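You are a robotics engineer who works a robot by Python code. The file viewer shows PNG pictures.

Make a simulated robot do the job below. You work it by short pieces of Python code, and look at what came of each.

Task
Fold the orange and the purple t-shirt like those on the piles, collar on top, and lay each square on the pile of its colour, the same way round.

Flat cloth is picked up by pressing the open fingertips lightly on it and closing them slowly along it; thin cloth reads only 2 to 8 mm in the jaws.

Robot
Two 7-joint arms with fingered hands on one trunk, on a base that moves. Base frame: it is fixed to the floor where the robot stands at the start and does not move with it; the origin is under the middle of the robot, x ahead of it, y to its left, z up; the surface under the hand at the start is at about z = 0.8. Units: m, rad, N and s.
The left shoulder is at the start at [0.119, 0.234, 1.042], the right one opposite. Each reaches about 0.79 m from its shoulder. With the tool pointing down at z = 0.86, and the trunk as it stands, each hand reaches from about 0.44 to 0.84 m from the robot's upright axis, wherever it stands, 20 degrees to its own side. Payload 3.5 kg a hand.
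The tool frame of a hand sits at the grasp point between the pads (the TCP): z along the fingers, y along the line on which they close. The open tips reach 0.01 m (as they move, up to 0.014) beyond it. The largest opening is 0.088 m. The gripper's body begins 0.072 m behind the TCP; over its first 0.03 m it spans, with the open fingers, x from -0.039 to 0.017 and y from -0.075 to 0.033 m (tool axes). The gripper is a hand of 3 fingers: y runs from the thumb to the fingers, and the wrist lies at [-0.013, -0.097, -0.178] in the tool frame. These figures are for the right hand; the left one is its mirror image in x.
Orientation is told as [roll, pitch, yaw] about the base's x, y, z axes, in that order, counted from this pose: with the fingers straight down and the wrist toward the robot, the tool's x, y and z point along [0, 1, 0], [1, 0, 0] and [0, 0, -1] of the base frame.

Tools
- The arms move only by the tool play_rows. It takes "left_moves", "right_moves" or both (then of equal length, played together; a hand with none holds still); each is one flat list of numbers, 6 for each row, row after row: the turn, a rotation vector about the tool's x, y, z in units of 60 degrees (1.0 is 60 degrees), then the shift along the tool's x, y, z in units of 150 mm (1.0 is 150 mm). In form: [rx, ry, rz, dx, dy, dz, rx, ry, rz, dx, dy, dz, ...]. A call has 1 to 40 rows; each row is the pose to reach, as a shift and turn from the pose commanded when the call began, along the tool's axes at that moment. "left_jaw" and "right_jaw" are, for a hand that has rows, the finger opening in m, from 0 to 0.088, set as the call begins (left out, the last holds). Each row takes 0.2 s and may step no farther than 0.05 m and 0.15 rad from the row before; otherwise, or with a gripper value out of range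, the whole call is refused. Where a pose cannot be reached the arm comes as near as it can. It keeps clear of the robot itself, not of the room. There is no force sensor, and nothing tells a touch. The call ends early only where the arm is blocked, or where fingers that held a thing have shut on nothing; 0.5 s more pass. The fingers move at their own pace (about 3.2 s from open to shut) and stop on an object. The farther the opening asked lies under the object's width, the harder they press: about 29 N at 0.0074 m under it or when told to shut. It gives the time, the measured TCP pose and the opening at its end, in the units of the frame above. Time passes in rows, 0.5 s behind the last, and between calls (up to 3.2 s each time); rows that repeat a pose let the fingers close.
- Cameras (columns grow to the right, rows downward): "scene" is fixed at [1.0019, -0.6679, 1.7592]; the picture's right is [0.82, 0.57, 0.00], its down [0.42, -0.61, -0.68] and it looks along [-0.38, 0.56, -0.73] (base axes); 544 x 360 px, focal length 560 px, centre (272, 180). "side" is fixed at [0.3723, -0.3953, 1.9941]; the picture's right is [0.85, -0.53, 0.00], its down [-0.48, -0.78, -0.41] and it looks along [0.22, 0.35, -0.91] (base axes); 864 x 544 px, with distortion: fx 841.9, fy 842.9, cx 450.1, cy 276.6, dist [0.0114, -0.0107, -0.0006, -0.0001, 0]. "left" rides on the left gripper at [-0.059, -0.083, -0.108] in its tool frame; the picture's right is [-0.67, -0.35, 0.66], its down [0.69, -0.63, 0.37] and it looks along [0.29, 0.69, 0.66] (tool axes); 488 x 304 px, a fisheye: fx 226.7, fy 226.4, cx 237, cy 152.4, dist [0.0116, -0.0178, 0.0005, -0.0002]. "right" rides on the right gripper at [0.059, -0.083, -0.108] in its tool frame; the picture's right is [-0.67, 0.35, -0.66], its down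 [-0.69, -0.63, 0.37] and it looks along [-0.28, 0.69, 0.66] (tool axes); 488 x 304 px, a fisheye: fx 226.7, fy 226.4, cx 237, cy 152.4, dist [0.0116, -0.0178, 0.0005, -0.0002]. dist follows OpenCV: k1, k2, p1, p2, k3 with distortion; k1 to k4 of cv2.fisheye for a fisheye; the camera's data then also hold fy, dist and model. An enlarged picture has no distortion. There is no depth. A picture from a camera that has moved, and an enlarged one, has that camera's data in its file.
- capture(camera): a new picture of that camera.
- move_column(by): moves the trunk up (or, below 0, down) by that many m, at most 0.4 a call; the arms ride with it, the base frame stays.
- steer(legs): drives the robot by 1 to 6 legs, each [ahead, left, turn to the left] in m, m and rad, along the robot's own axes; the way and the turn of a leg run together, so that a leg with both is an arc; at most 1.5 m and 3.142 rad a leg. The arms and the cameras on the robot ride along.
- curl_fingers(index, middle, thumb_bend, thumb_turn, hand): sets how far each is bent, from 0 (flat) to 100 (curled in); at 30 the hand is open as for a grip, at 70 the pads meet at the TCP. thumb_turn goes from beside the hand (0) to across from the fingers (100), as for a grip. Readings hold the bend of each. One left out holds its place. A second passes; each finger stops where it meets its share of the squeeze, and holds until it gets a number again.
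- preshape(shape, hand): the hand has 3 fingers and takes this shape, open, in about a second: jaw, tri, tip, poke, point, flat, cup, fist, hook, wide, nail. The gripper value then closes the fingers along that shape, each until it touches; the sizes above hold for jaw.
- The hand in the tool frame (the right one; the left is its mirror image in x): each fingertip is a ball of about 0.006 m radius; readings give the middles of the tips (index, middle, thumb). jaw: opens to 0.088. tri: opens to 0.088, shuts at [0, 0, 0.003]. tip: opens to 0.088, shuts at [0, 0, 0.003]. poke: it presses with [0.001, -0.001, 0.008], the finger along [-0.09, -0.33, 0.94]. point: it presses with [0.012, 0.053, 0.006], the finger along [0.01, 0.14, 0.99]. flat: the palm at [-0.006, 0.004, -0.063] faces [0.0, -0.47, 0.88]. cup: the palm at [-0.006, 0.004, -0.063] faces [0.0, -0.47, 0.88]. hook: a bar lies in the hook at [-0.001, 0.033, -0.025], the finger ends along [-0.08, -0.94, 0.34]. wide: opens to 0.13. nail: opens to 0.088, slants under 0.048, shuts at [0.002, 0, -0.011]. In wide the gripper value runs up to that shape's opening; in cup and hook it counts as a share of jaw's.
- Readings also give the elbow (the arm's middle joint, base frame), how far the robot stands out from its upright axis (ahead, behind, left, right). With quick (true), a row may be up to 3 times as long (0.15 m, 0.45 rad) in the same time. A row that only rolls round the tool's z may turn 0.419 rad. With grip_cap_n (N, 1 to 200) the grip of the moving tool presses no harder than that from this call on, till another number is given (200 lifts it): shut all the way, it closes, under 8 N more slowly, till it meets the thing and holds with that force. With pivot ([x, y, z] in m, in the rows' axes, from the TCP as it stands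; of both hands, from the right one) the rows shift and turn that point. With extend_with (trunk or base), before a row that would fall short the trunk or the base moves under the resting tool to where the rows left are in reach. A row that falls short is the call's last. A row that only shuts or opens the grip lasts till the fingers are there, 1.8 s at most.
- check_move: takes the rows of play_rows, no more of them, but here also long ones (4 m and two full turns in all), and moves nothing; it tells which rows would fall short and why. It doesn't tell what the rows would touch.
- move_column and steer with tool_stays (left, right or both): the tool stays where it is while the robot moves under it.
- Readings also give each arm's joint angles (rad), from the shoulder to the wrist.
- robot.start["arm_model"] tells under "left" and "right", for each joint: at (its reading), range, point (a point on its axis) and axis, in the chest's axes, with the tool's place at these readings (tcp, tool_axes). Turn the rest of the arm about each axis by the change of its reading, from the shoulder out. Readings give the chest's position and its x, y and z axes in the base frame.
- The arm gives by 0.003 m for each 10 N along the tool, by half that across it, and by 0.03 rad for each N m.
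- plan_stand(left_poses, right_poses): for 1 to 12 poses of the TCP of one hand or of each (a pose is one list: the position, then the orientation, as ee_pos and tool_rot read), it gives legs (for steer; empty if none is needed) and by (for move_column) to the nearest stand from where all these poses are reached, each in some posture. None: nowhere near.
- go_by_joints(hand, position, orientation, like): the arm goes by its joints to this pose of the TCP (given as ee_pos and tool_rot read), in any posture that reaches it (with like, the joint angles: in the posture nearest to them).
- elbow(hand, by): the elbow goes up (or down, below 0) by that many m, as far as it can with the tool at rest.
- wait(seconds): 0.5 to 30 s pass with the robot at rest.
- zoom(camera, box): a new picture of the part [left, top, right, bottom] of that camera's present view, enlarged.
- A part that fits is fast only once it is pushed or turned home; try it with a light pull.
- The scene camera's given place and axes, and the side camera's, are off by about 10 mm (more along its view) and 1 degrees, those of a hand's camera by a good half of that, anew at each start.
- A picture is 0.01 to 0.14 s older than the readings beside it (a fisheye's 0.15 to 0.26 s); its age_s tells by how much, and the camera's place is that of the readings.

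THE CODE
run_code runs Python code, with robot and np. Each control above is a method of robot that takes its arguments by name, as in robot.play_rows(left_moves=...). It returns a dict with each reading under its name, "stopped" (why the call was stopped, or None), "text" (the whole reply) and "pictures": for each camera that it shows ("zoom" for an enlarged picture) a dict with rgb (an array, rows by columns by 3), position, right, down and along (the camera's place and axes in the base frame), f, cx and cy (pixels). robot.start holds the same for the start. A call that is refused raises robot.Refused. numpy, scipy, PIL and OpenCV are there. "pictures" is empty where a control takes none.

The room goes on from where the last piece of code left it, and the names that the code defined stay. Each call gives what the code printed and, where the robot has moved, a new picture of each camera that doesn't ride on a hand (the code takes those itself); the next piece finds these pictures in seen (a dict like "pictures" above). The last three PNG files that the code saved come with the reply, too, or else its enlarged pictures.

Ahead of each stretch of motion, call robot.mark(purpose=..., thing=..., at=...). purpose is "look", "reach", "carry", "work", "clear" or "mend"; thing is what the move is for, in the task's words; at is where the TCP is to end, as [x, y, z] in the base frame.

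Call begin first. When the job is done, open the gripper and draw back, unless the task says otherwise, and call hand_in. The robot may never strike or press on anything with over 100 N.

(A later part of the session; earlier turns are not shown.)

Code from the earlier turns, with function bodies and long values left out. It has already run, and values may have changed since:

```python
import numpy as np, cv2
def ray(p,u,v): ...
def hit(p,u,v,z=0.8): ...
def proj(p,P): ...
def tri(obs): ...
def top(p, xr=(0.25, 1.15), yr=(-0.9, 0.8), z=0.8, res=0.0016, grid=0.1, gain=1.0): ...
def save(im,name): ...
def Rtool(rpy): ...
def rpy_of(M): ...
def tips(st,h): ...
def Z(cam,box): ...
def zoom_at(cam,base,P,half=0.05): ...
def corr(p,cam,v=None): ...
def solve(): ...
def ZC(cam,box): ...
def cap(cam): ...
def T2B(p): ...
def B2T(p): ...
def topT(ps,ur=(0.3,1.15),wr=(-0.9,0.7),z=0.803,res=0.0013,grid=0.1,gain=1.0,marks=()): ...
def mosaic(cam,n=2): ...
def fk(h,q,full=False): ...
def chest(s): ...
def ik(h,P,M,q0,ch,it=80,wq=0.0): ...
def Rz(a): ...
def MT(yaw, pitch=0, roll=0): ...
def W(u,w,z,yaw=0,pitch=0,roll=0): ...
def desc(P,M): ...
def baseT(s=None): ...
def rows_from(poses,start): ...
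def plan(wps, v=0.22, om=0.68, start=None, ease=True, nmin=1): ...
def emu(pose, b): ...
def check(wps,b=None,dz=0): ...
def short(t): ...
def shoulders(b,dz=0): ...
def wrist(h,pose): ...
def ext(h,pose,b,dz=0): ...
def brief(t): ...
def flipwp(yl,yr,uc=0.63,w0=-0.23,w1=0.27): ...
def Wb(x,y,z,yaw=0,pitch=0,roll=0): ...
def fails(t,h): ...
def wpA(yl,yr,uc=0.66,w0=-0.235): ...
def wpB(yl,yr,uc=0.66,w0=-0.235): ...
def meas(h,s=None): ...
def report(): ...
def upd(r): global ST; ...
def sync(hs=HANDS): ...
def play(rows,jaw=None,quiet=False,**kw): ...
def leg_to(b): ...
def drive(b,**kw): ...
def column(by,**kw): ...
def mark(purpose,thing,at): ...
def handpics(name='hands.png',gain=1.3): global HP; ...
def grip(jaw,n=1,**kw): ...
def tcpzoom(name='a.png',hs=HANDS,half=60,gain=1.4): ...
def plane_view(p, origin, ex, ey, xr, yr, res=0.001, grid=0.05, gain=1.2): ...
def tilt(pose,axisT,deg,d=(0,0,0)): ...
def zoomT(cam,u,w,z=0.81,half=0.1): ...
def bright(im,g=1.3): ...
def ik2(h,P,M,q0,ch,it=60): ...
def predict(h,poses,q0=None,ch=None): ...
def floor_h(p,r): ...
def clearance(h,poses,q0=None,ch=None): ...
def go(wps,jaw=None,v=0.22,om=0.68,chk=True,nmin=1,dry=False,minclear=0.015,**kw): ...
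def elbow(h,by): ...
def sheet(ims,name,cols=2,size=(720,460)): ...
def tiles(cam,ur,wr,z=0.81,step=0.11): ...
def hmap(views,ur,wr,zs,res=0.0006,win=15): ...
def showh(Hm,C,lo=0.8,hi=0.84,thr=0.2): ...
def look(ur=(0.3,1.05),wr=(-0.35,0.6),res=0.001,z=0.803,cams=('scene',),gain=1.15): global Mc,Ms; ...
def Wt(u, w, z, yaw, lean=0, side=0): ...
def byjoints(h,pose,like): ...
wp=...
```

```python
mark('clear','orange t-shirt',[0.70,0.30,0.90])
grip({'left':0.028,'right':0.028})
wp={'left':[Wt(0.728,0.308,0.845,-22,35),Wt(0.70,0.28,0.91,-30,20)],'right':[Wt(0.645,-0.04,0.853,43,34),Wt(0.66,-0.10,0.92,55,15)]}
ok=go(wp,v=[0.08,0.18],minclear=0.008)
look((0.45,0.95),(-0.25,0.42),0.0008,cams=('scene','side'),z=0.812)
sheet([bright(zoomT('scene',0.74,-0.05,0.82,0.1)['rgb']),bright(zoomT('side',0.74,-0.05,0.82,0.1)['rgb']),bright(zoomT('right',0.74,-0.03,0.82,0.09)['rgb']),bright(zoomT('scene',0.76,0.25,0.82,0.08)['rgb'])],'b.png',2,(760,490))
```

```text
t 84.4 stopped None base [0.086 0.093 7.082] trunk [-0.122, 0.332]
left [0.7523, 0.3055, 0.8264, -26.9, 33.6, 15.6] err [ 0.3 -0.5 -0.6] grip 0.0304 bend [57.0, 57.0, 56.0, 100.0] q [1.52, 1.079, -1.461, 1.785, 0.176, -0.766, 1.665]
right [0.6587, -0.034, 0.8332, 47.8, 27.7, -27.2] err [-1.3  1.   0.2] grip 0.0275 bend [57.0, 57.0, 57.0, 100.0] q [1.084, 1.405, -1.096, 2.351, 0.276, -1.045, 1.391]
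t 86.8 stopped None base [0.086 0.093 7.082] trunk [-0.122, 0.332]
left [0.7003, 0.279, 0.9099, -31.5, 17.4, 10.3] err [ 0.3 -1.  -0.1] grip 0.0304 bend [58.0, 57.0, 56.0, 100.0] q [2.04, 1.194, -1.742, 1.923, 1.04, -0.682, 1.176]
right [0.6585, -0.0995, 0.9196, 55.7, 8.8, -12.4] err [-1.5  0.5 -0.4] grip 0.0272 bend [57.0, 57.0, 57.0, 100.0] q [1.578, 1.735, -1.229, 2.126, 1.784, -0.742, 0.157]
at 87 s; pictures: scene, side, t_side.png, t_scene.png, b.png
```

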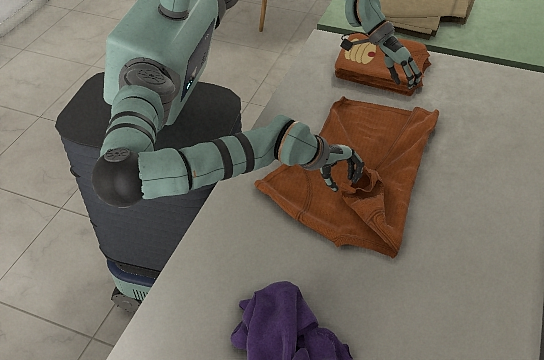

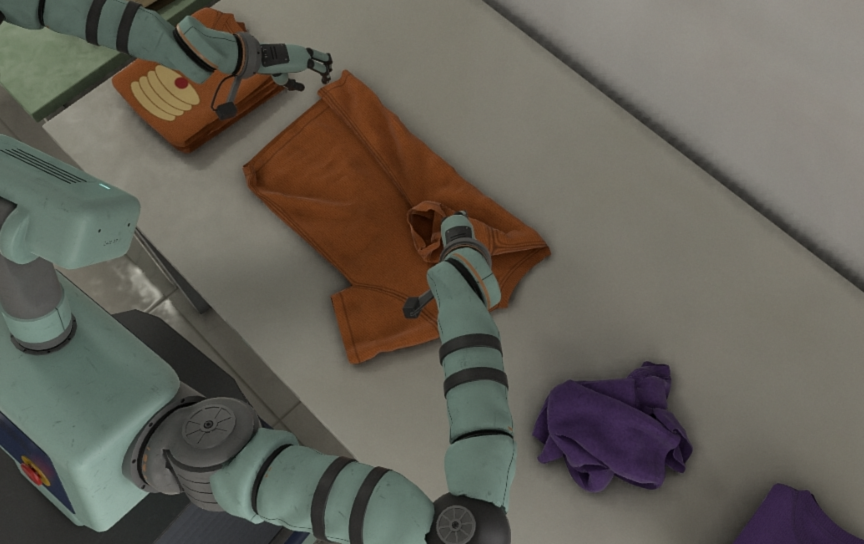

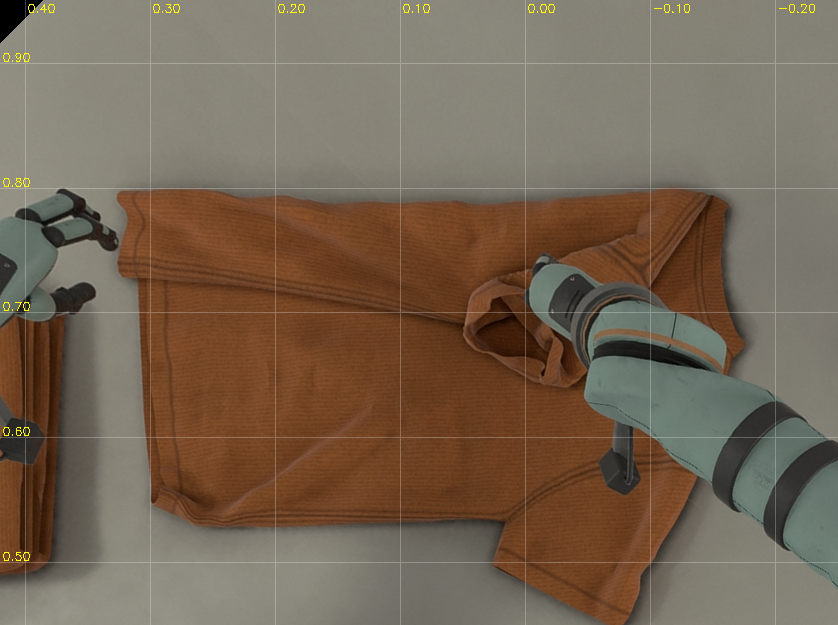

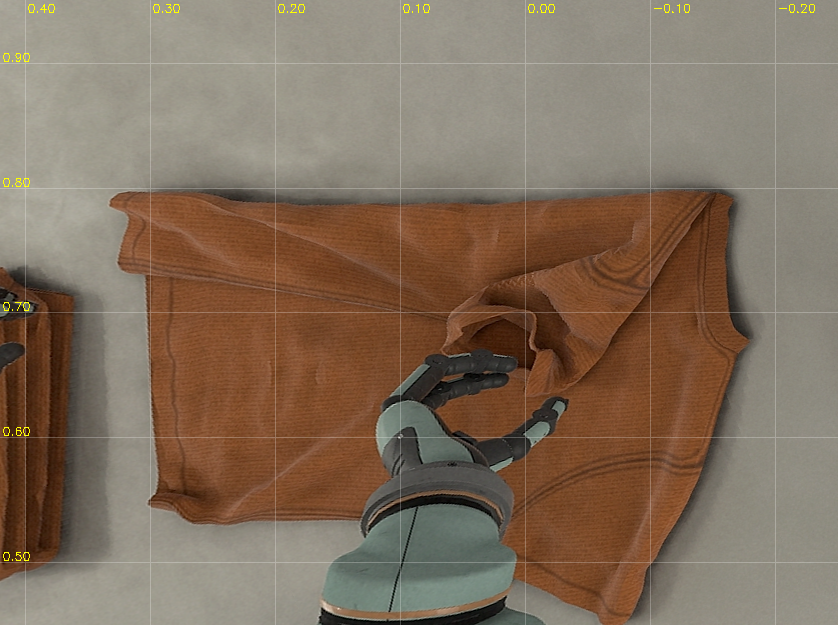

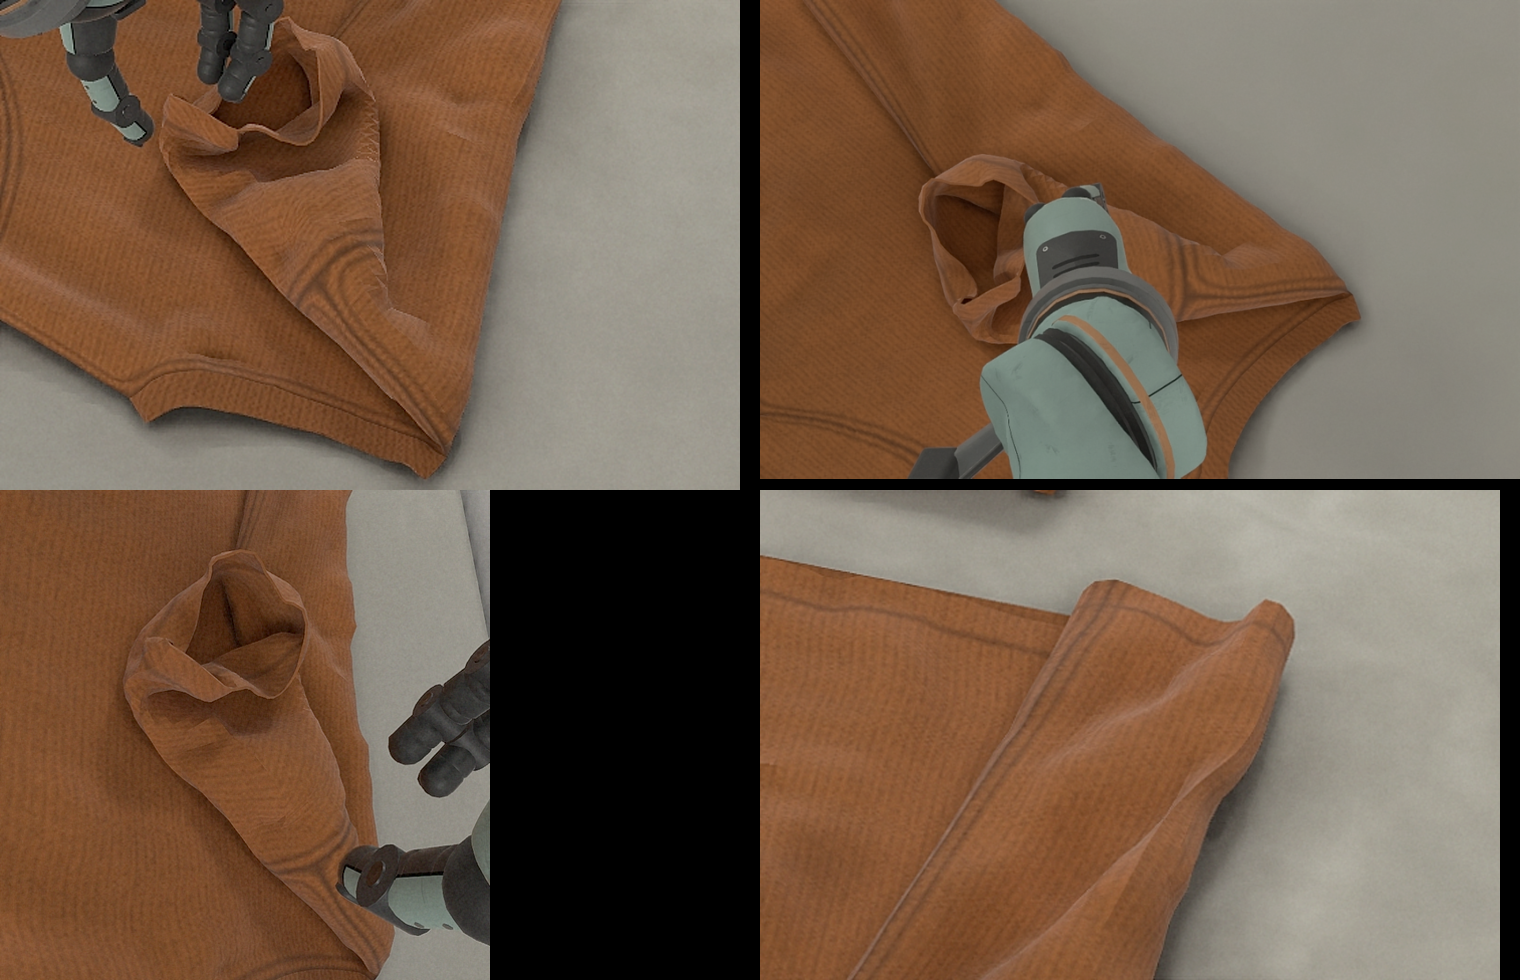

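```python
mark('mend','orange t-shirt',[0.815,-0.02,0.814])
wp={'left':[Wt(0.63,0.10,0.91,-42,6),Wt(0.60,-0.005,0.85,-48,0),Wt(0.60,-0.005,0.82,-48,0),Wt(0.60,-0.005,0.808,-48,0)],
    'right':[Wt(0.72,-0.06,0.91,80,10),Wt(0.768,-0.022,0.87,95,8),Wt(0.766,-0.02,0.83,95,8),Wt(0.764,-0.02,0.8148,95,8)]}
ok=go(wp,jaw={'right':0.084},v=[0.2,0.16,0.08,0.04])
sheet([bright(zoomT('scene',0.74,-0.03,0.82,0.11)['rgb']),bright(zoomT('right',0.76,-0.02,0.82,0.07)['rgb'])],'b.png',2,(760,490))
```

```text
t 90.9 stopped None base [0.086 0.093 7.082] trunk [-0.122, 0.332]
left [0.6007, -0.0066, 0.8104, -48.2, 0.3, 0.2] err [ 0.7 -1.6  2.4] grip 0.0218 bend [63.0, 61.0, 61.0, 100.0] q [2.11, 0.387, -1.759, 1.597, 1.424, -0.742, 1.176]
right [0.763, -0.0197, 0.8153, 94.8, -0.7, -8.1] err [-1.   0.3  0.5] grip 0.0822 bend [31.0, 32.0, 33.0, 97.0] q [1.553, 1.011, -1.213, 1.178, 2.44, -1.278, -0.876]
at 91 s; pictures: scene, side, b.png
```

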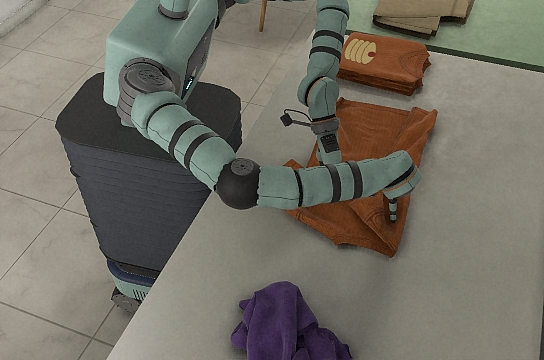

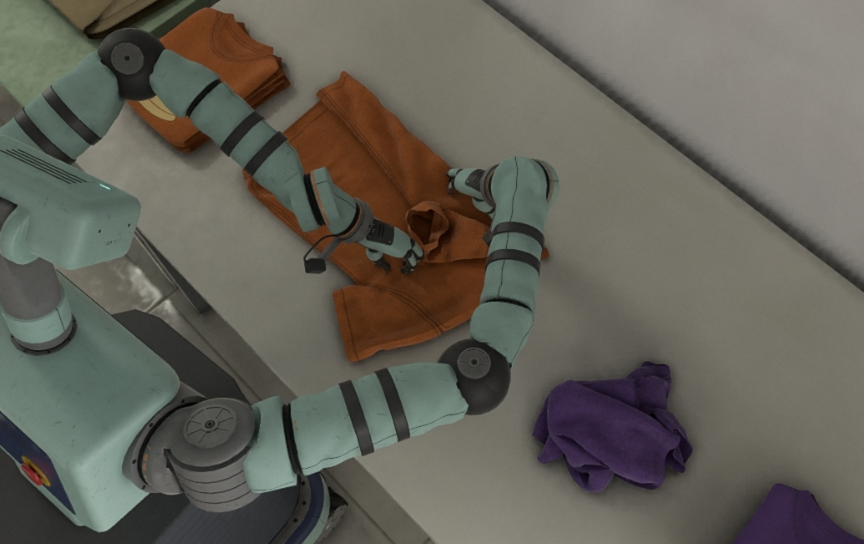

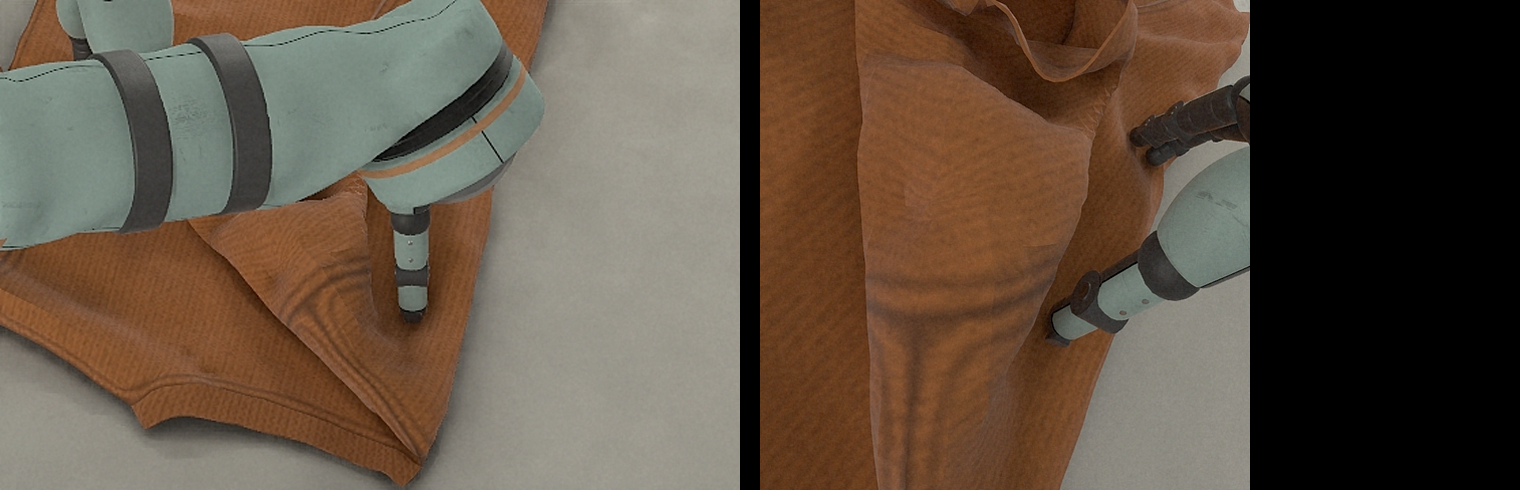

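```python
ok=go({'right':[Wt(0.79,-0.022,0.8135,95,9),Wt(0.819,-0.024,0.8125,95,10)]},v=0.04)
look((0.45,0.95),(-0.25,0.42),0.0008,cams=('scene','side'),z=0.81)
sheet([bright(zoomT('scene',0.76,-0.06,0.82,0.1)['rgb']),bright(zoomT('right',0.78,-0.02,0.82,0.07)['rgb'])],'b.png',2,(760,490))
```

```text
t 93.0 stopped None base [0.086 0.093 7.082] trunk [-0.122, 0.332]
left [0.6006, -0.0066, 0.8107, -48.2, 0.3, 0.2] err [ 0.6 -1.6  2.7] grip 0.0205 bend [63.0, 61.0, 61.0, 100.0] q [2.11, 0.387, -1.759, 1.599, 1.426, -0.744, 1.176]
right [0.8189, -0.0231, 0.8129, 94.6, -0.8, -10.0] err [-0.1  0.9  0.4] grip 0.0813 bend [31.0, 32.0, 33.0, 97.0] q [1.606, 0.799, -1.162, 0.724, 2.494, -1.44, -1.04]
at 93 s; pictures: scene, side, t_side.png, t_scene.png, b.png
```

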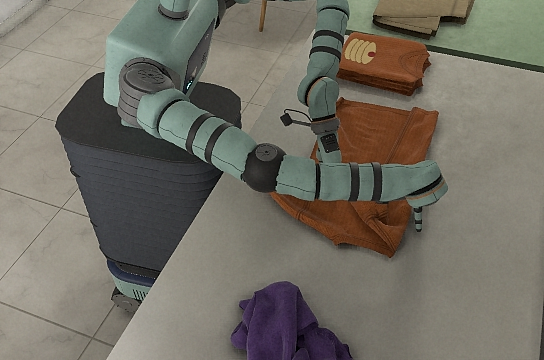

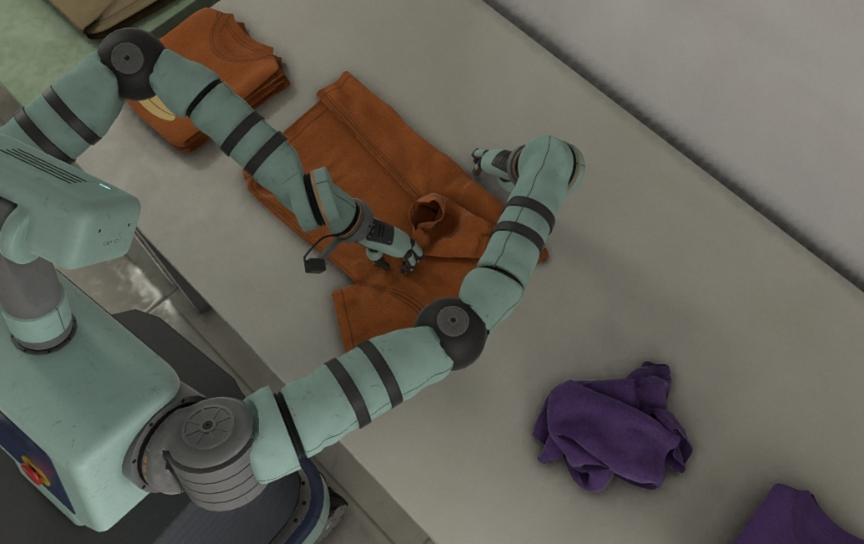

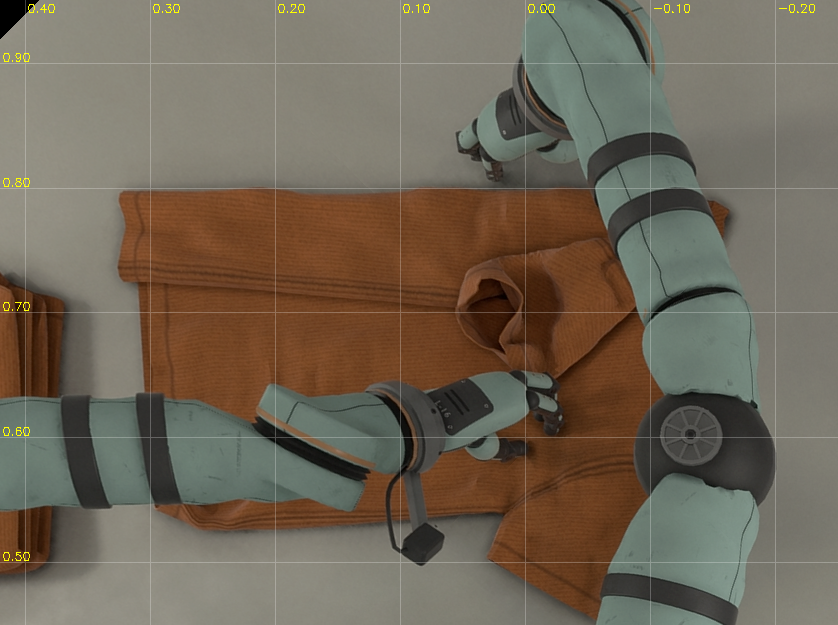

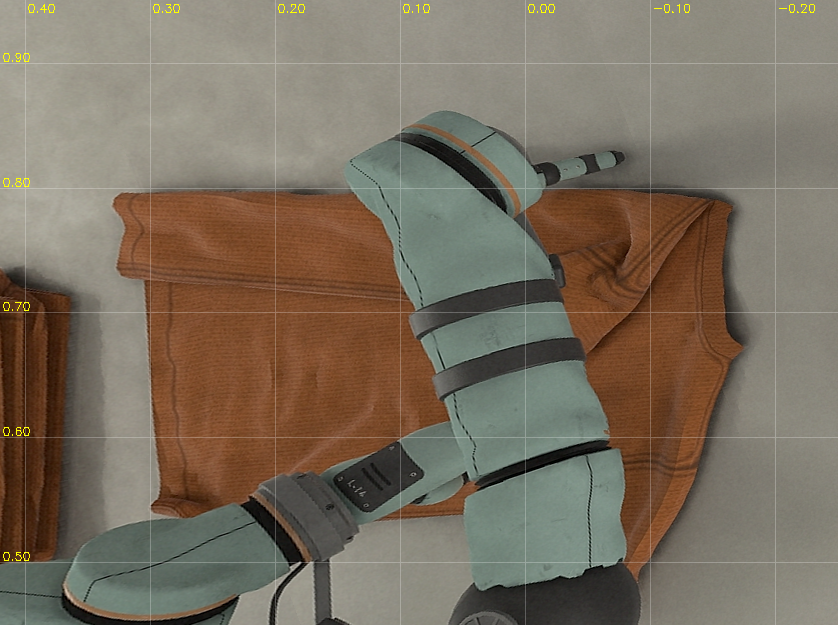

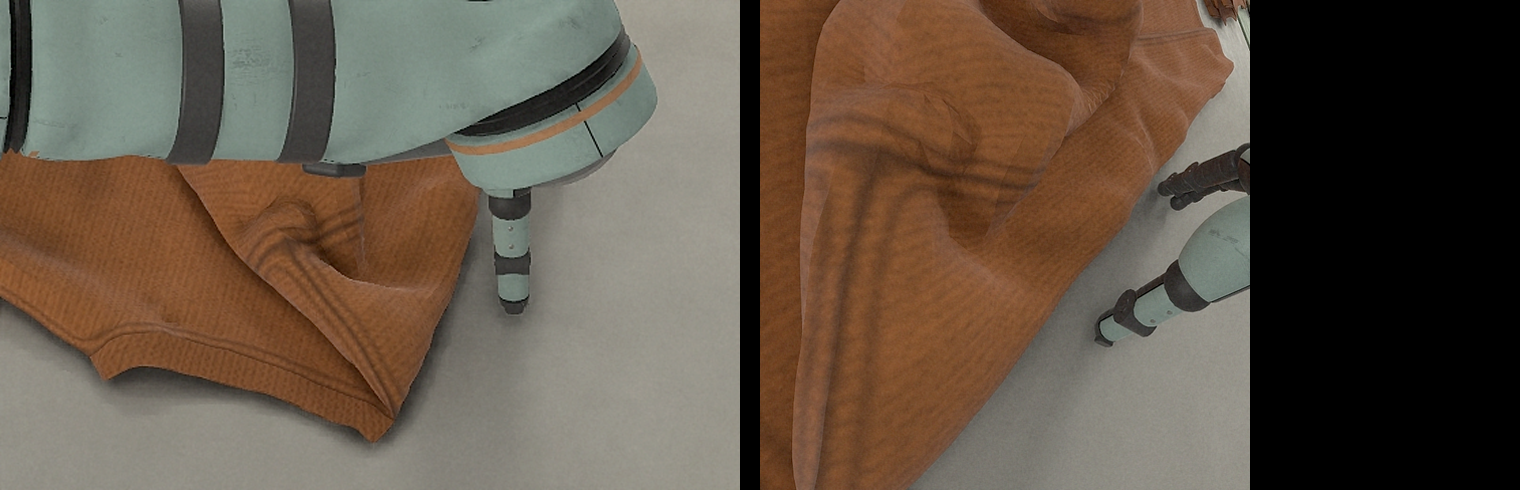

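```python
wp={'right':[Wt(0.818,-0.03,0.845,96,10),Wt(0.775,-0.06,0.868,100,8),Wt(0.750,-0.07,0.84,102,6),Wt(0.749,-0.07,0.8115,102,6),Wt(0.785,-0.07,0.811,102,8)]}
ok=go(wp,jaw={'right':0.05},v=[0.12,0.15,0.12,0.05,0.035])
look((0.55,0.90),(-0.25,0.15),0.0005,cams=('scene',),z=0.81)
sheet([bright(zoomT('scene',0.76,-0.06,0.82,0.1)['rgb']),bright(zoomT('right',0.78,-0.06,0.82,0.06)['rgb'])],'b.png',2,(760,490))
```

```text
t 96.6 stopped None base [0.086 0.093 7.082] trunk [-0.122, 0.332]
left [0.6004, -0.0064, 0.8109, -48.1, 0.4, 0.3] err [ 0.4 -1.4  2.9] grip 0.0205 bend [62.0, 61.0, 61.0, 100.0] q [2.108, 0.386, -1.759, 1.593, 1.426, -0.742, 1.173]
right [0.7826, -0.0685, 0.8143, 102.1, -1.0, -7.9] err [-2.4  1.5  3.3] grip 0.0509 bend [46.0, 48.0, 48.0, 99.0] q [1.494, 0.925, -1.014, 0.885, 2.506, -1.623, -1.03]
at 97 s; pictures: scene, side, t_scene.png, b.png
```

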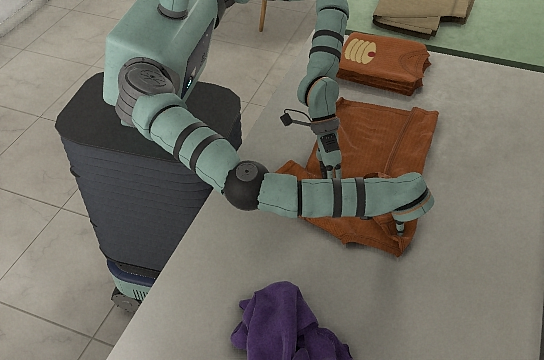

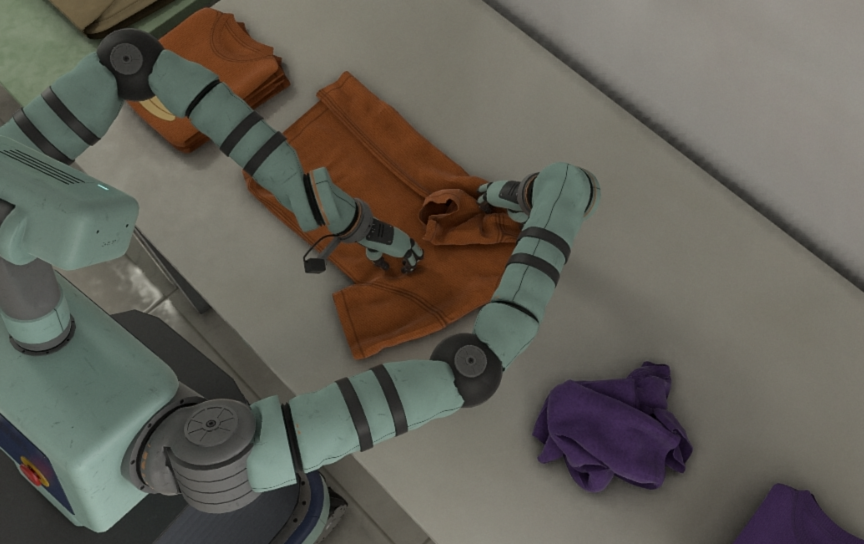

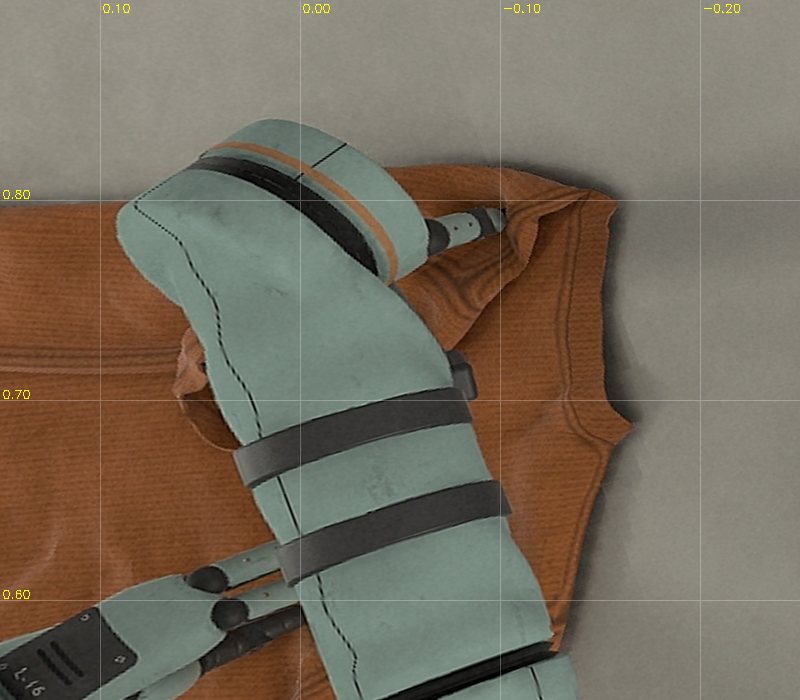

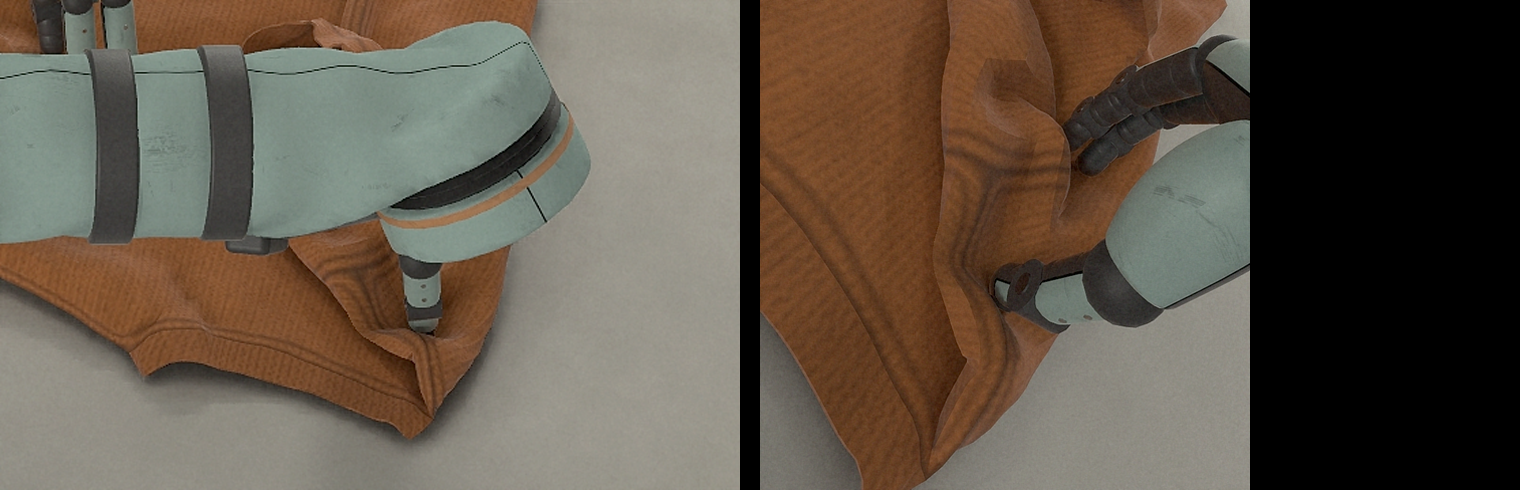

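```python
mark('mend','orange t-shirt',[0.66,0.03,0.813])
wp={'left':[Wt(0.60,-0.003,0.84,-48,0),Wt(0.65,0.03,0.885,-55,8),Wt(0.73,0.04,0.885,-60,14)]}
ok=go(wp,jaw={'left':0.028},v=0.18)
zs={c:zoomT(c,0.71,0.02,0.83,0.07) for c in('side','scene','left','right')}
sheet([bright(z['rgb']) for z in zs.values()],'a.png',4,(400,400))
save(np.vstack([np.hstack([topT(zs[c],(0.64,0.79),(-0.05,0.09),z=z,res=0.0004,grid=0.02,gain=1.3) for c in zs]) for z in(0.815,0.84)]),'b.png')
```

```text
t 99.2 stopped None base [0.086 0.093 7.082] trunk [-0.122, 0.332]
left [0.7303, 0.0391, 0.8849, -61.0, 6.8, 11.9] err [ 0.3 -0.9 -0.1] grip 0.0282 bend [58.0, 58.0, 57.0, 100.0] q [2.023, 0.464, -1.574, 1.223, 1.792, -0.723, 0.22]
right [0.7845, -0.0686, 0.8141, 101.9, -1.1, -8.0] err [-0.5  1.4  3.1] grip 0.0493 bend [48.0, 48.0, 48.0, 99.0] q [1.492, 0.925, -1.014, 0.887, 2.503, -1.616, -1.03]
at 99 s; pictures: scene, side, a.png, b.png
```

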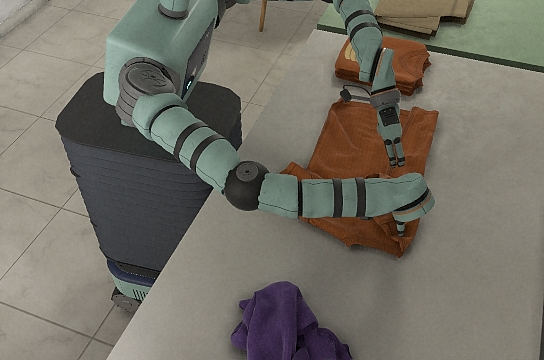

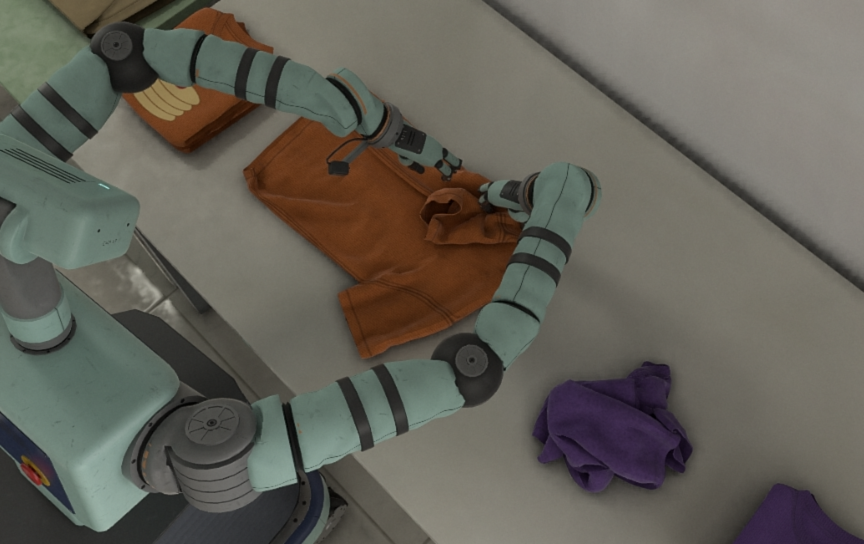

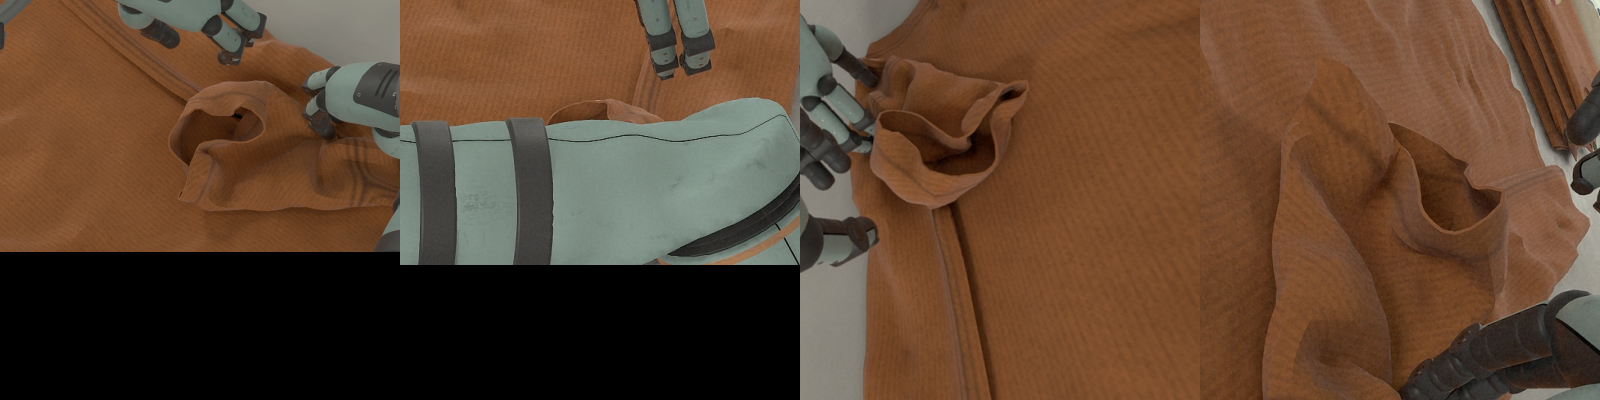

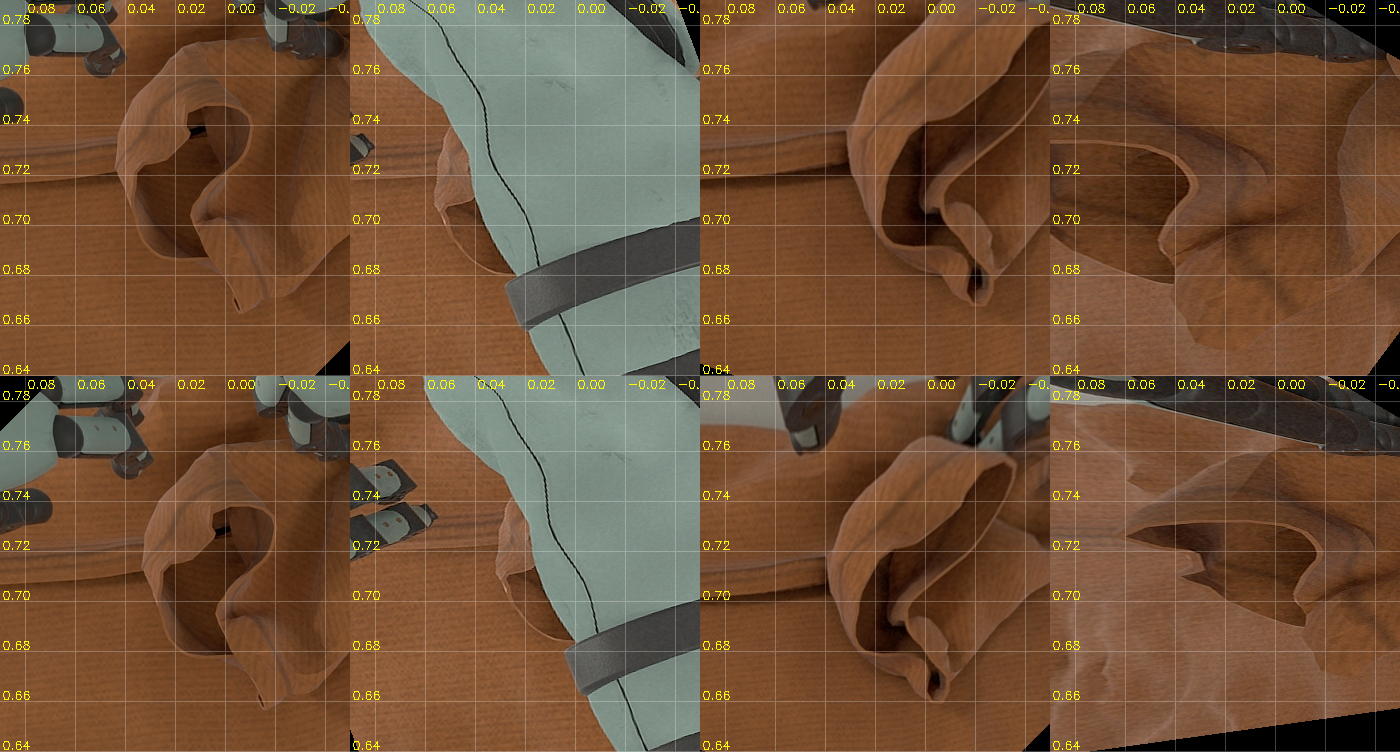

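```python
wp={'left':[Wt(0.762,0.045,0.868,-58,16),Wt(0.765,0.040,0.84,-58,16),Wt(0.725,0.018,0.831,-58,10),Wt(0.69,0.012,0.82,-58,4),Wt(0.665,0.012,0.8145,-58,2)]}
ok=go(wp,jaw={'left':0.018},v=[0.1,0.08,0.05,0.05,0.05])
sheet([bright(zoomT(c,0.72,0.0,0.82,0.1)['rgb']) for c in('side','right')],'a.png',2,(760,490))
```

```text
t 102.9 stopped None base [0.086 0.093 7.082] trunk [-0.122, 0.332]
left [0.6648, 0.0107, 0.8144, -57.9, 1.2, 1.7] err [-0.2 -1.3 -0.1] grip 0.0173 bend [62.0, 61.0, 62.0, 100.0] q [1.998, 0.396, -1.676, 1.323, 1.784, -0.688, 0.452]
right [0.784, -0.0691, 0.8144, 101.9, -1.0, -8.0] err [-1.   0.9  3.4] grip 0.0509 bend [47.0, 48.0, 48.0, 99.0] q [1.494, 0.927, -1.014, 0.888, 2.505, -1.618, -1.028]
at 103 s; pictures: scene, side, a.png
```

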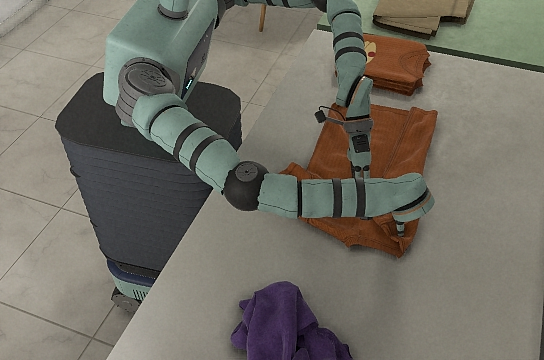

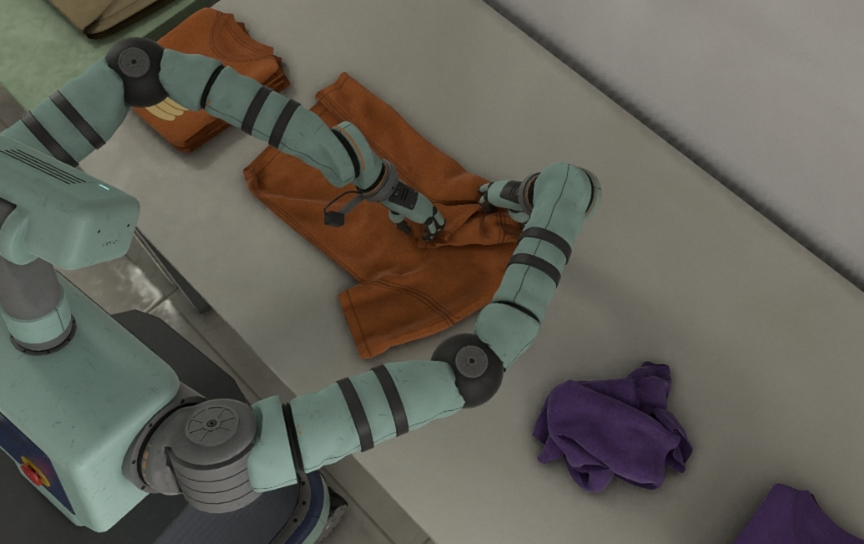

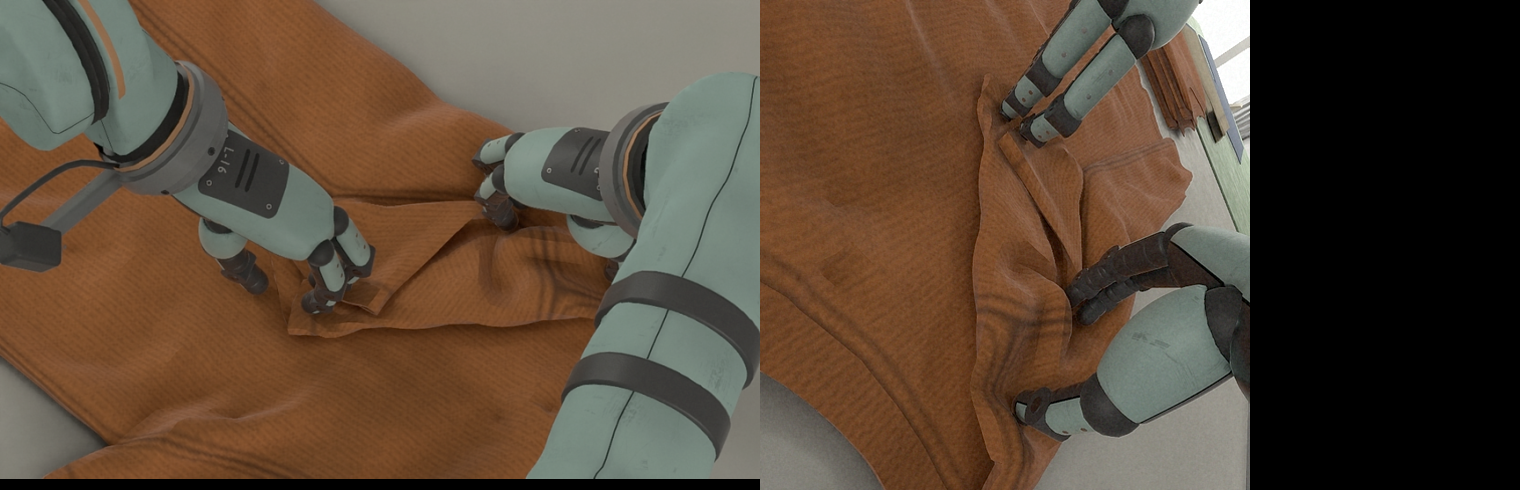

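```python
mark('reach','orange t-shirt',[0.48,-0.06,0.81])
wp={'left':[Wt(0.663,0.013,0.85,-56,3),Wt(0.64,0.36,0.95,-10,5)],'right':[Wt(0.785,-0.07,0.85,100,8),Wt(0.66,-0.14,0.95,30,5)]}
ok=go(wp,jaw={'left':0.031,'right':0.033},v=[0.12,0.24],om=0.72)
if ok: drive((0.035,0.02,3))
look((0.40,0.90),(-0.25,0.40),0.0007,cams=('scene','side'),z=0.808)
```

```text
t 105.9 stopped None base [0.086 0.093 7.082] trunk [-0.122, 0.332]
left [0.6407, 0.3592, 0.9498, -10.0, 4.7, 0.7] err [ 0.7 -0.8 -0.2] grip 0.0298 bend [56.0, 56.0, 57.0, 100.0] q [2.344, 1.403, -1.951, 2.012, 1.606, -0.909, 1.182]
right [0.659, -0.1386, 0.9502, 29.9, 4.6, -2.3] err [-1.   1.4  0.2] grip 0.0314 bend [55.0, 55.0, 56.0, 100.0] q [1.588, 1.778, -1.129, 2.091, 1.822, -1.031, 0.698]
t 107.6 stopped None base [0.039 0.023 3.071] trunk [-0.123, 0.332]
left [0.6074, 0.2478, 0.9497, -14.1, 4.7, 0.9] err [0. 0. 0.] grip 0.0298 bend [56.0, 56.0, 57.0, 100.0] q [2.344, 1.403, -1.951, 2.014, 1.602, -0.911, 1.182]
right [0.5904, -0.2505, 0.9498, 26.0, 4.6, -2.5] err [0. 0. 0.] grip 0.0317 bend [55.0, 55.0, 56.0, 100.0] q [1.587, 1.78, -1.129, 2.093, 1.819, -1.028, 0.695]
at 108 s; pictures: scene, side, t_side.png, t_scene.png
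```

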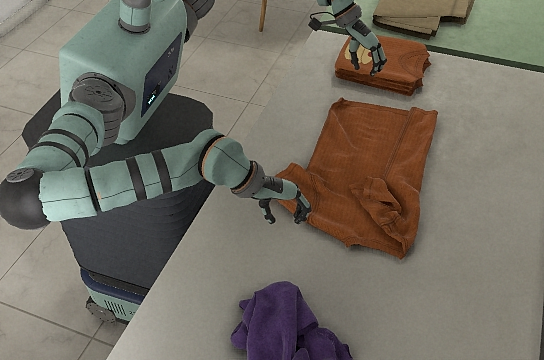

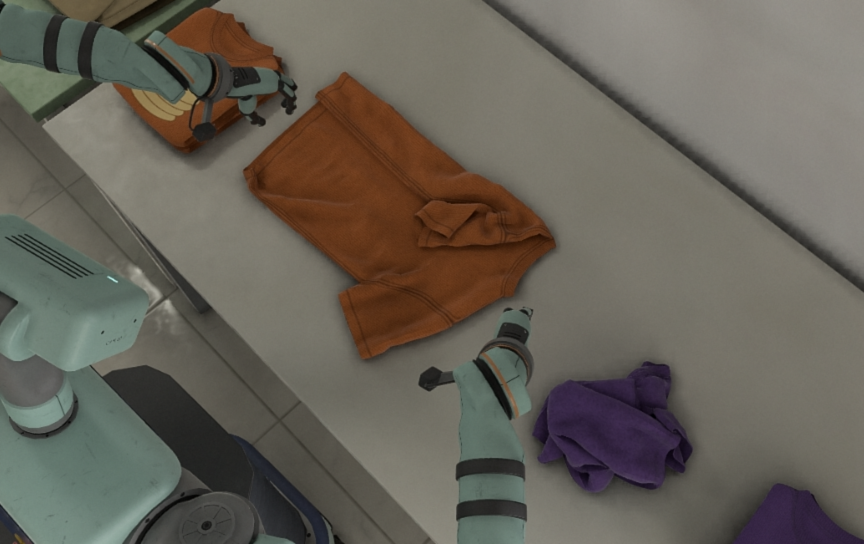

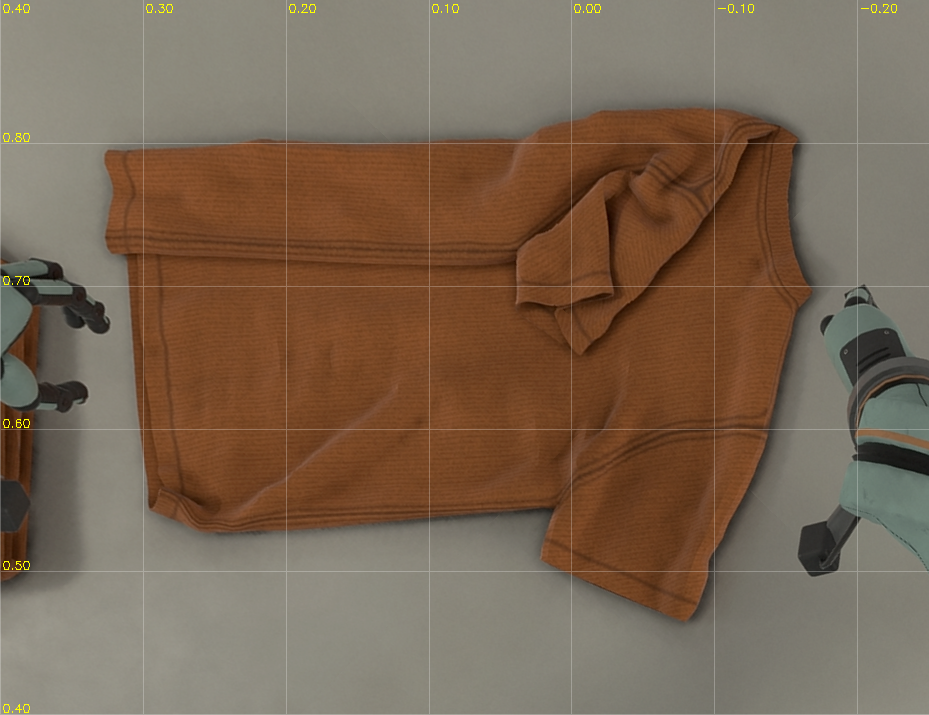

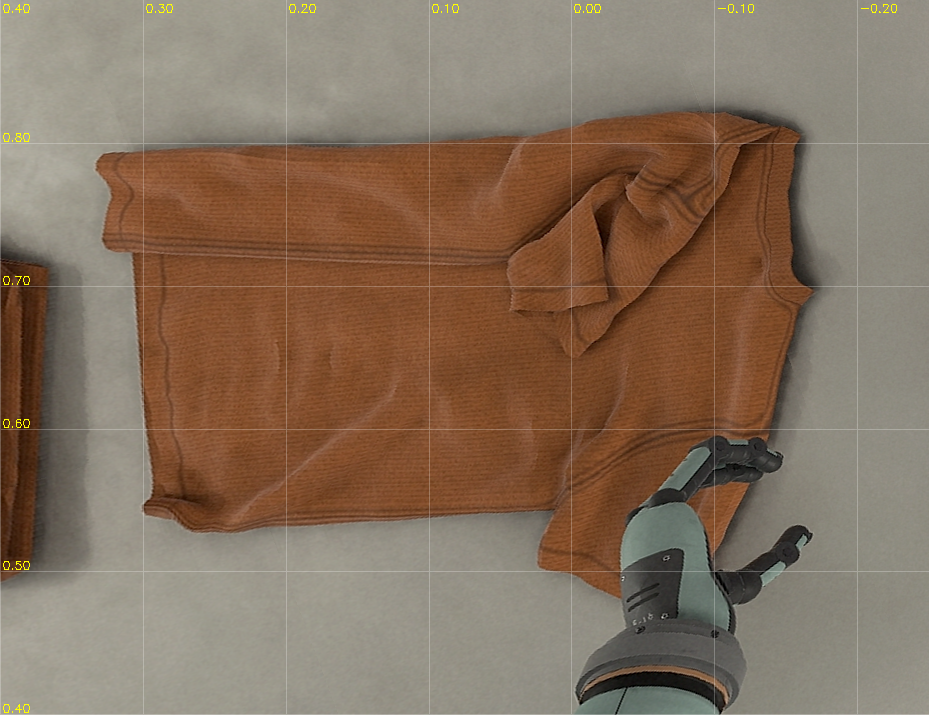

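```python
zs={c:zoomT(c,0.545,0.28,0.81,0.045) for c in('side','scene','left')}
zr={c:zoomT(c,0.48,-0.07,0.81,0.045) for c in('side','scene','right')}
sheet([bright(z['rgb']) for z in list(zs.values())+list(zr.values())],'a.png',3,(520,400))
save(np.hstack([topT(zs[c],(0.50,0.60),(0.23,0.33),z=0.812,res=0.0003,grid=0.02,gain=1.3) for c in zs]),'b.png')
```

```text
at 108 s; pictures: a.png, b.png
```

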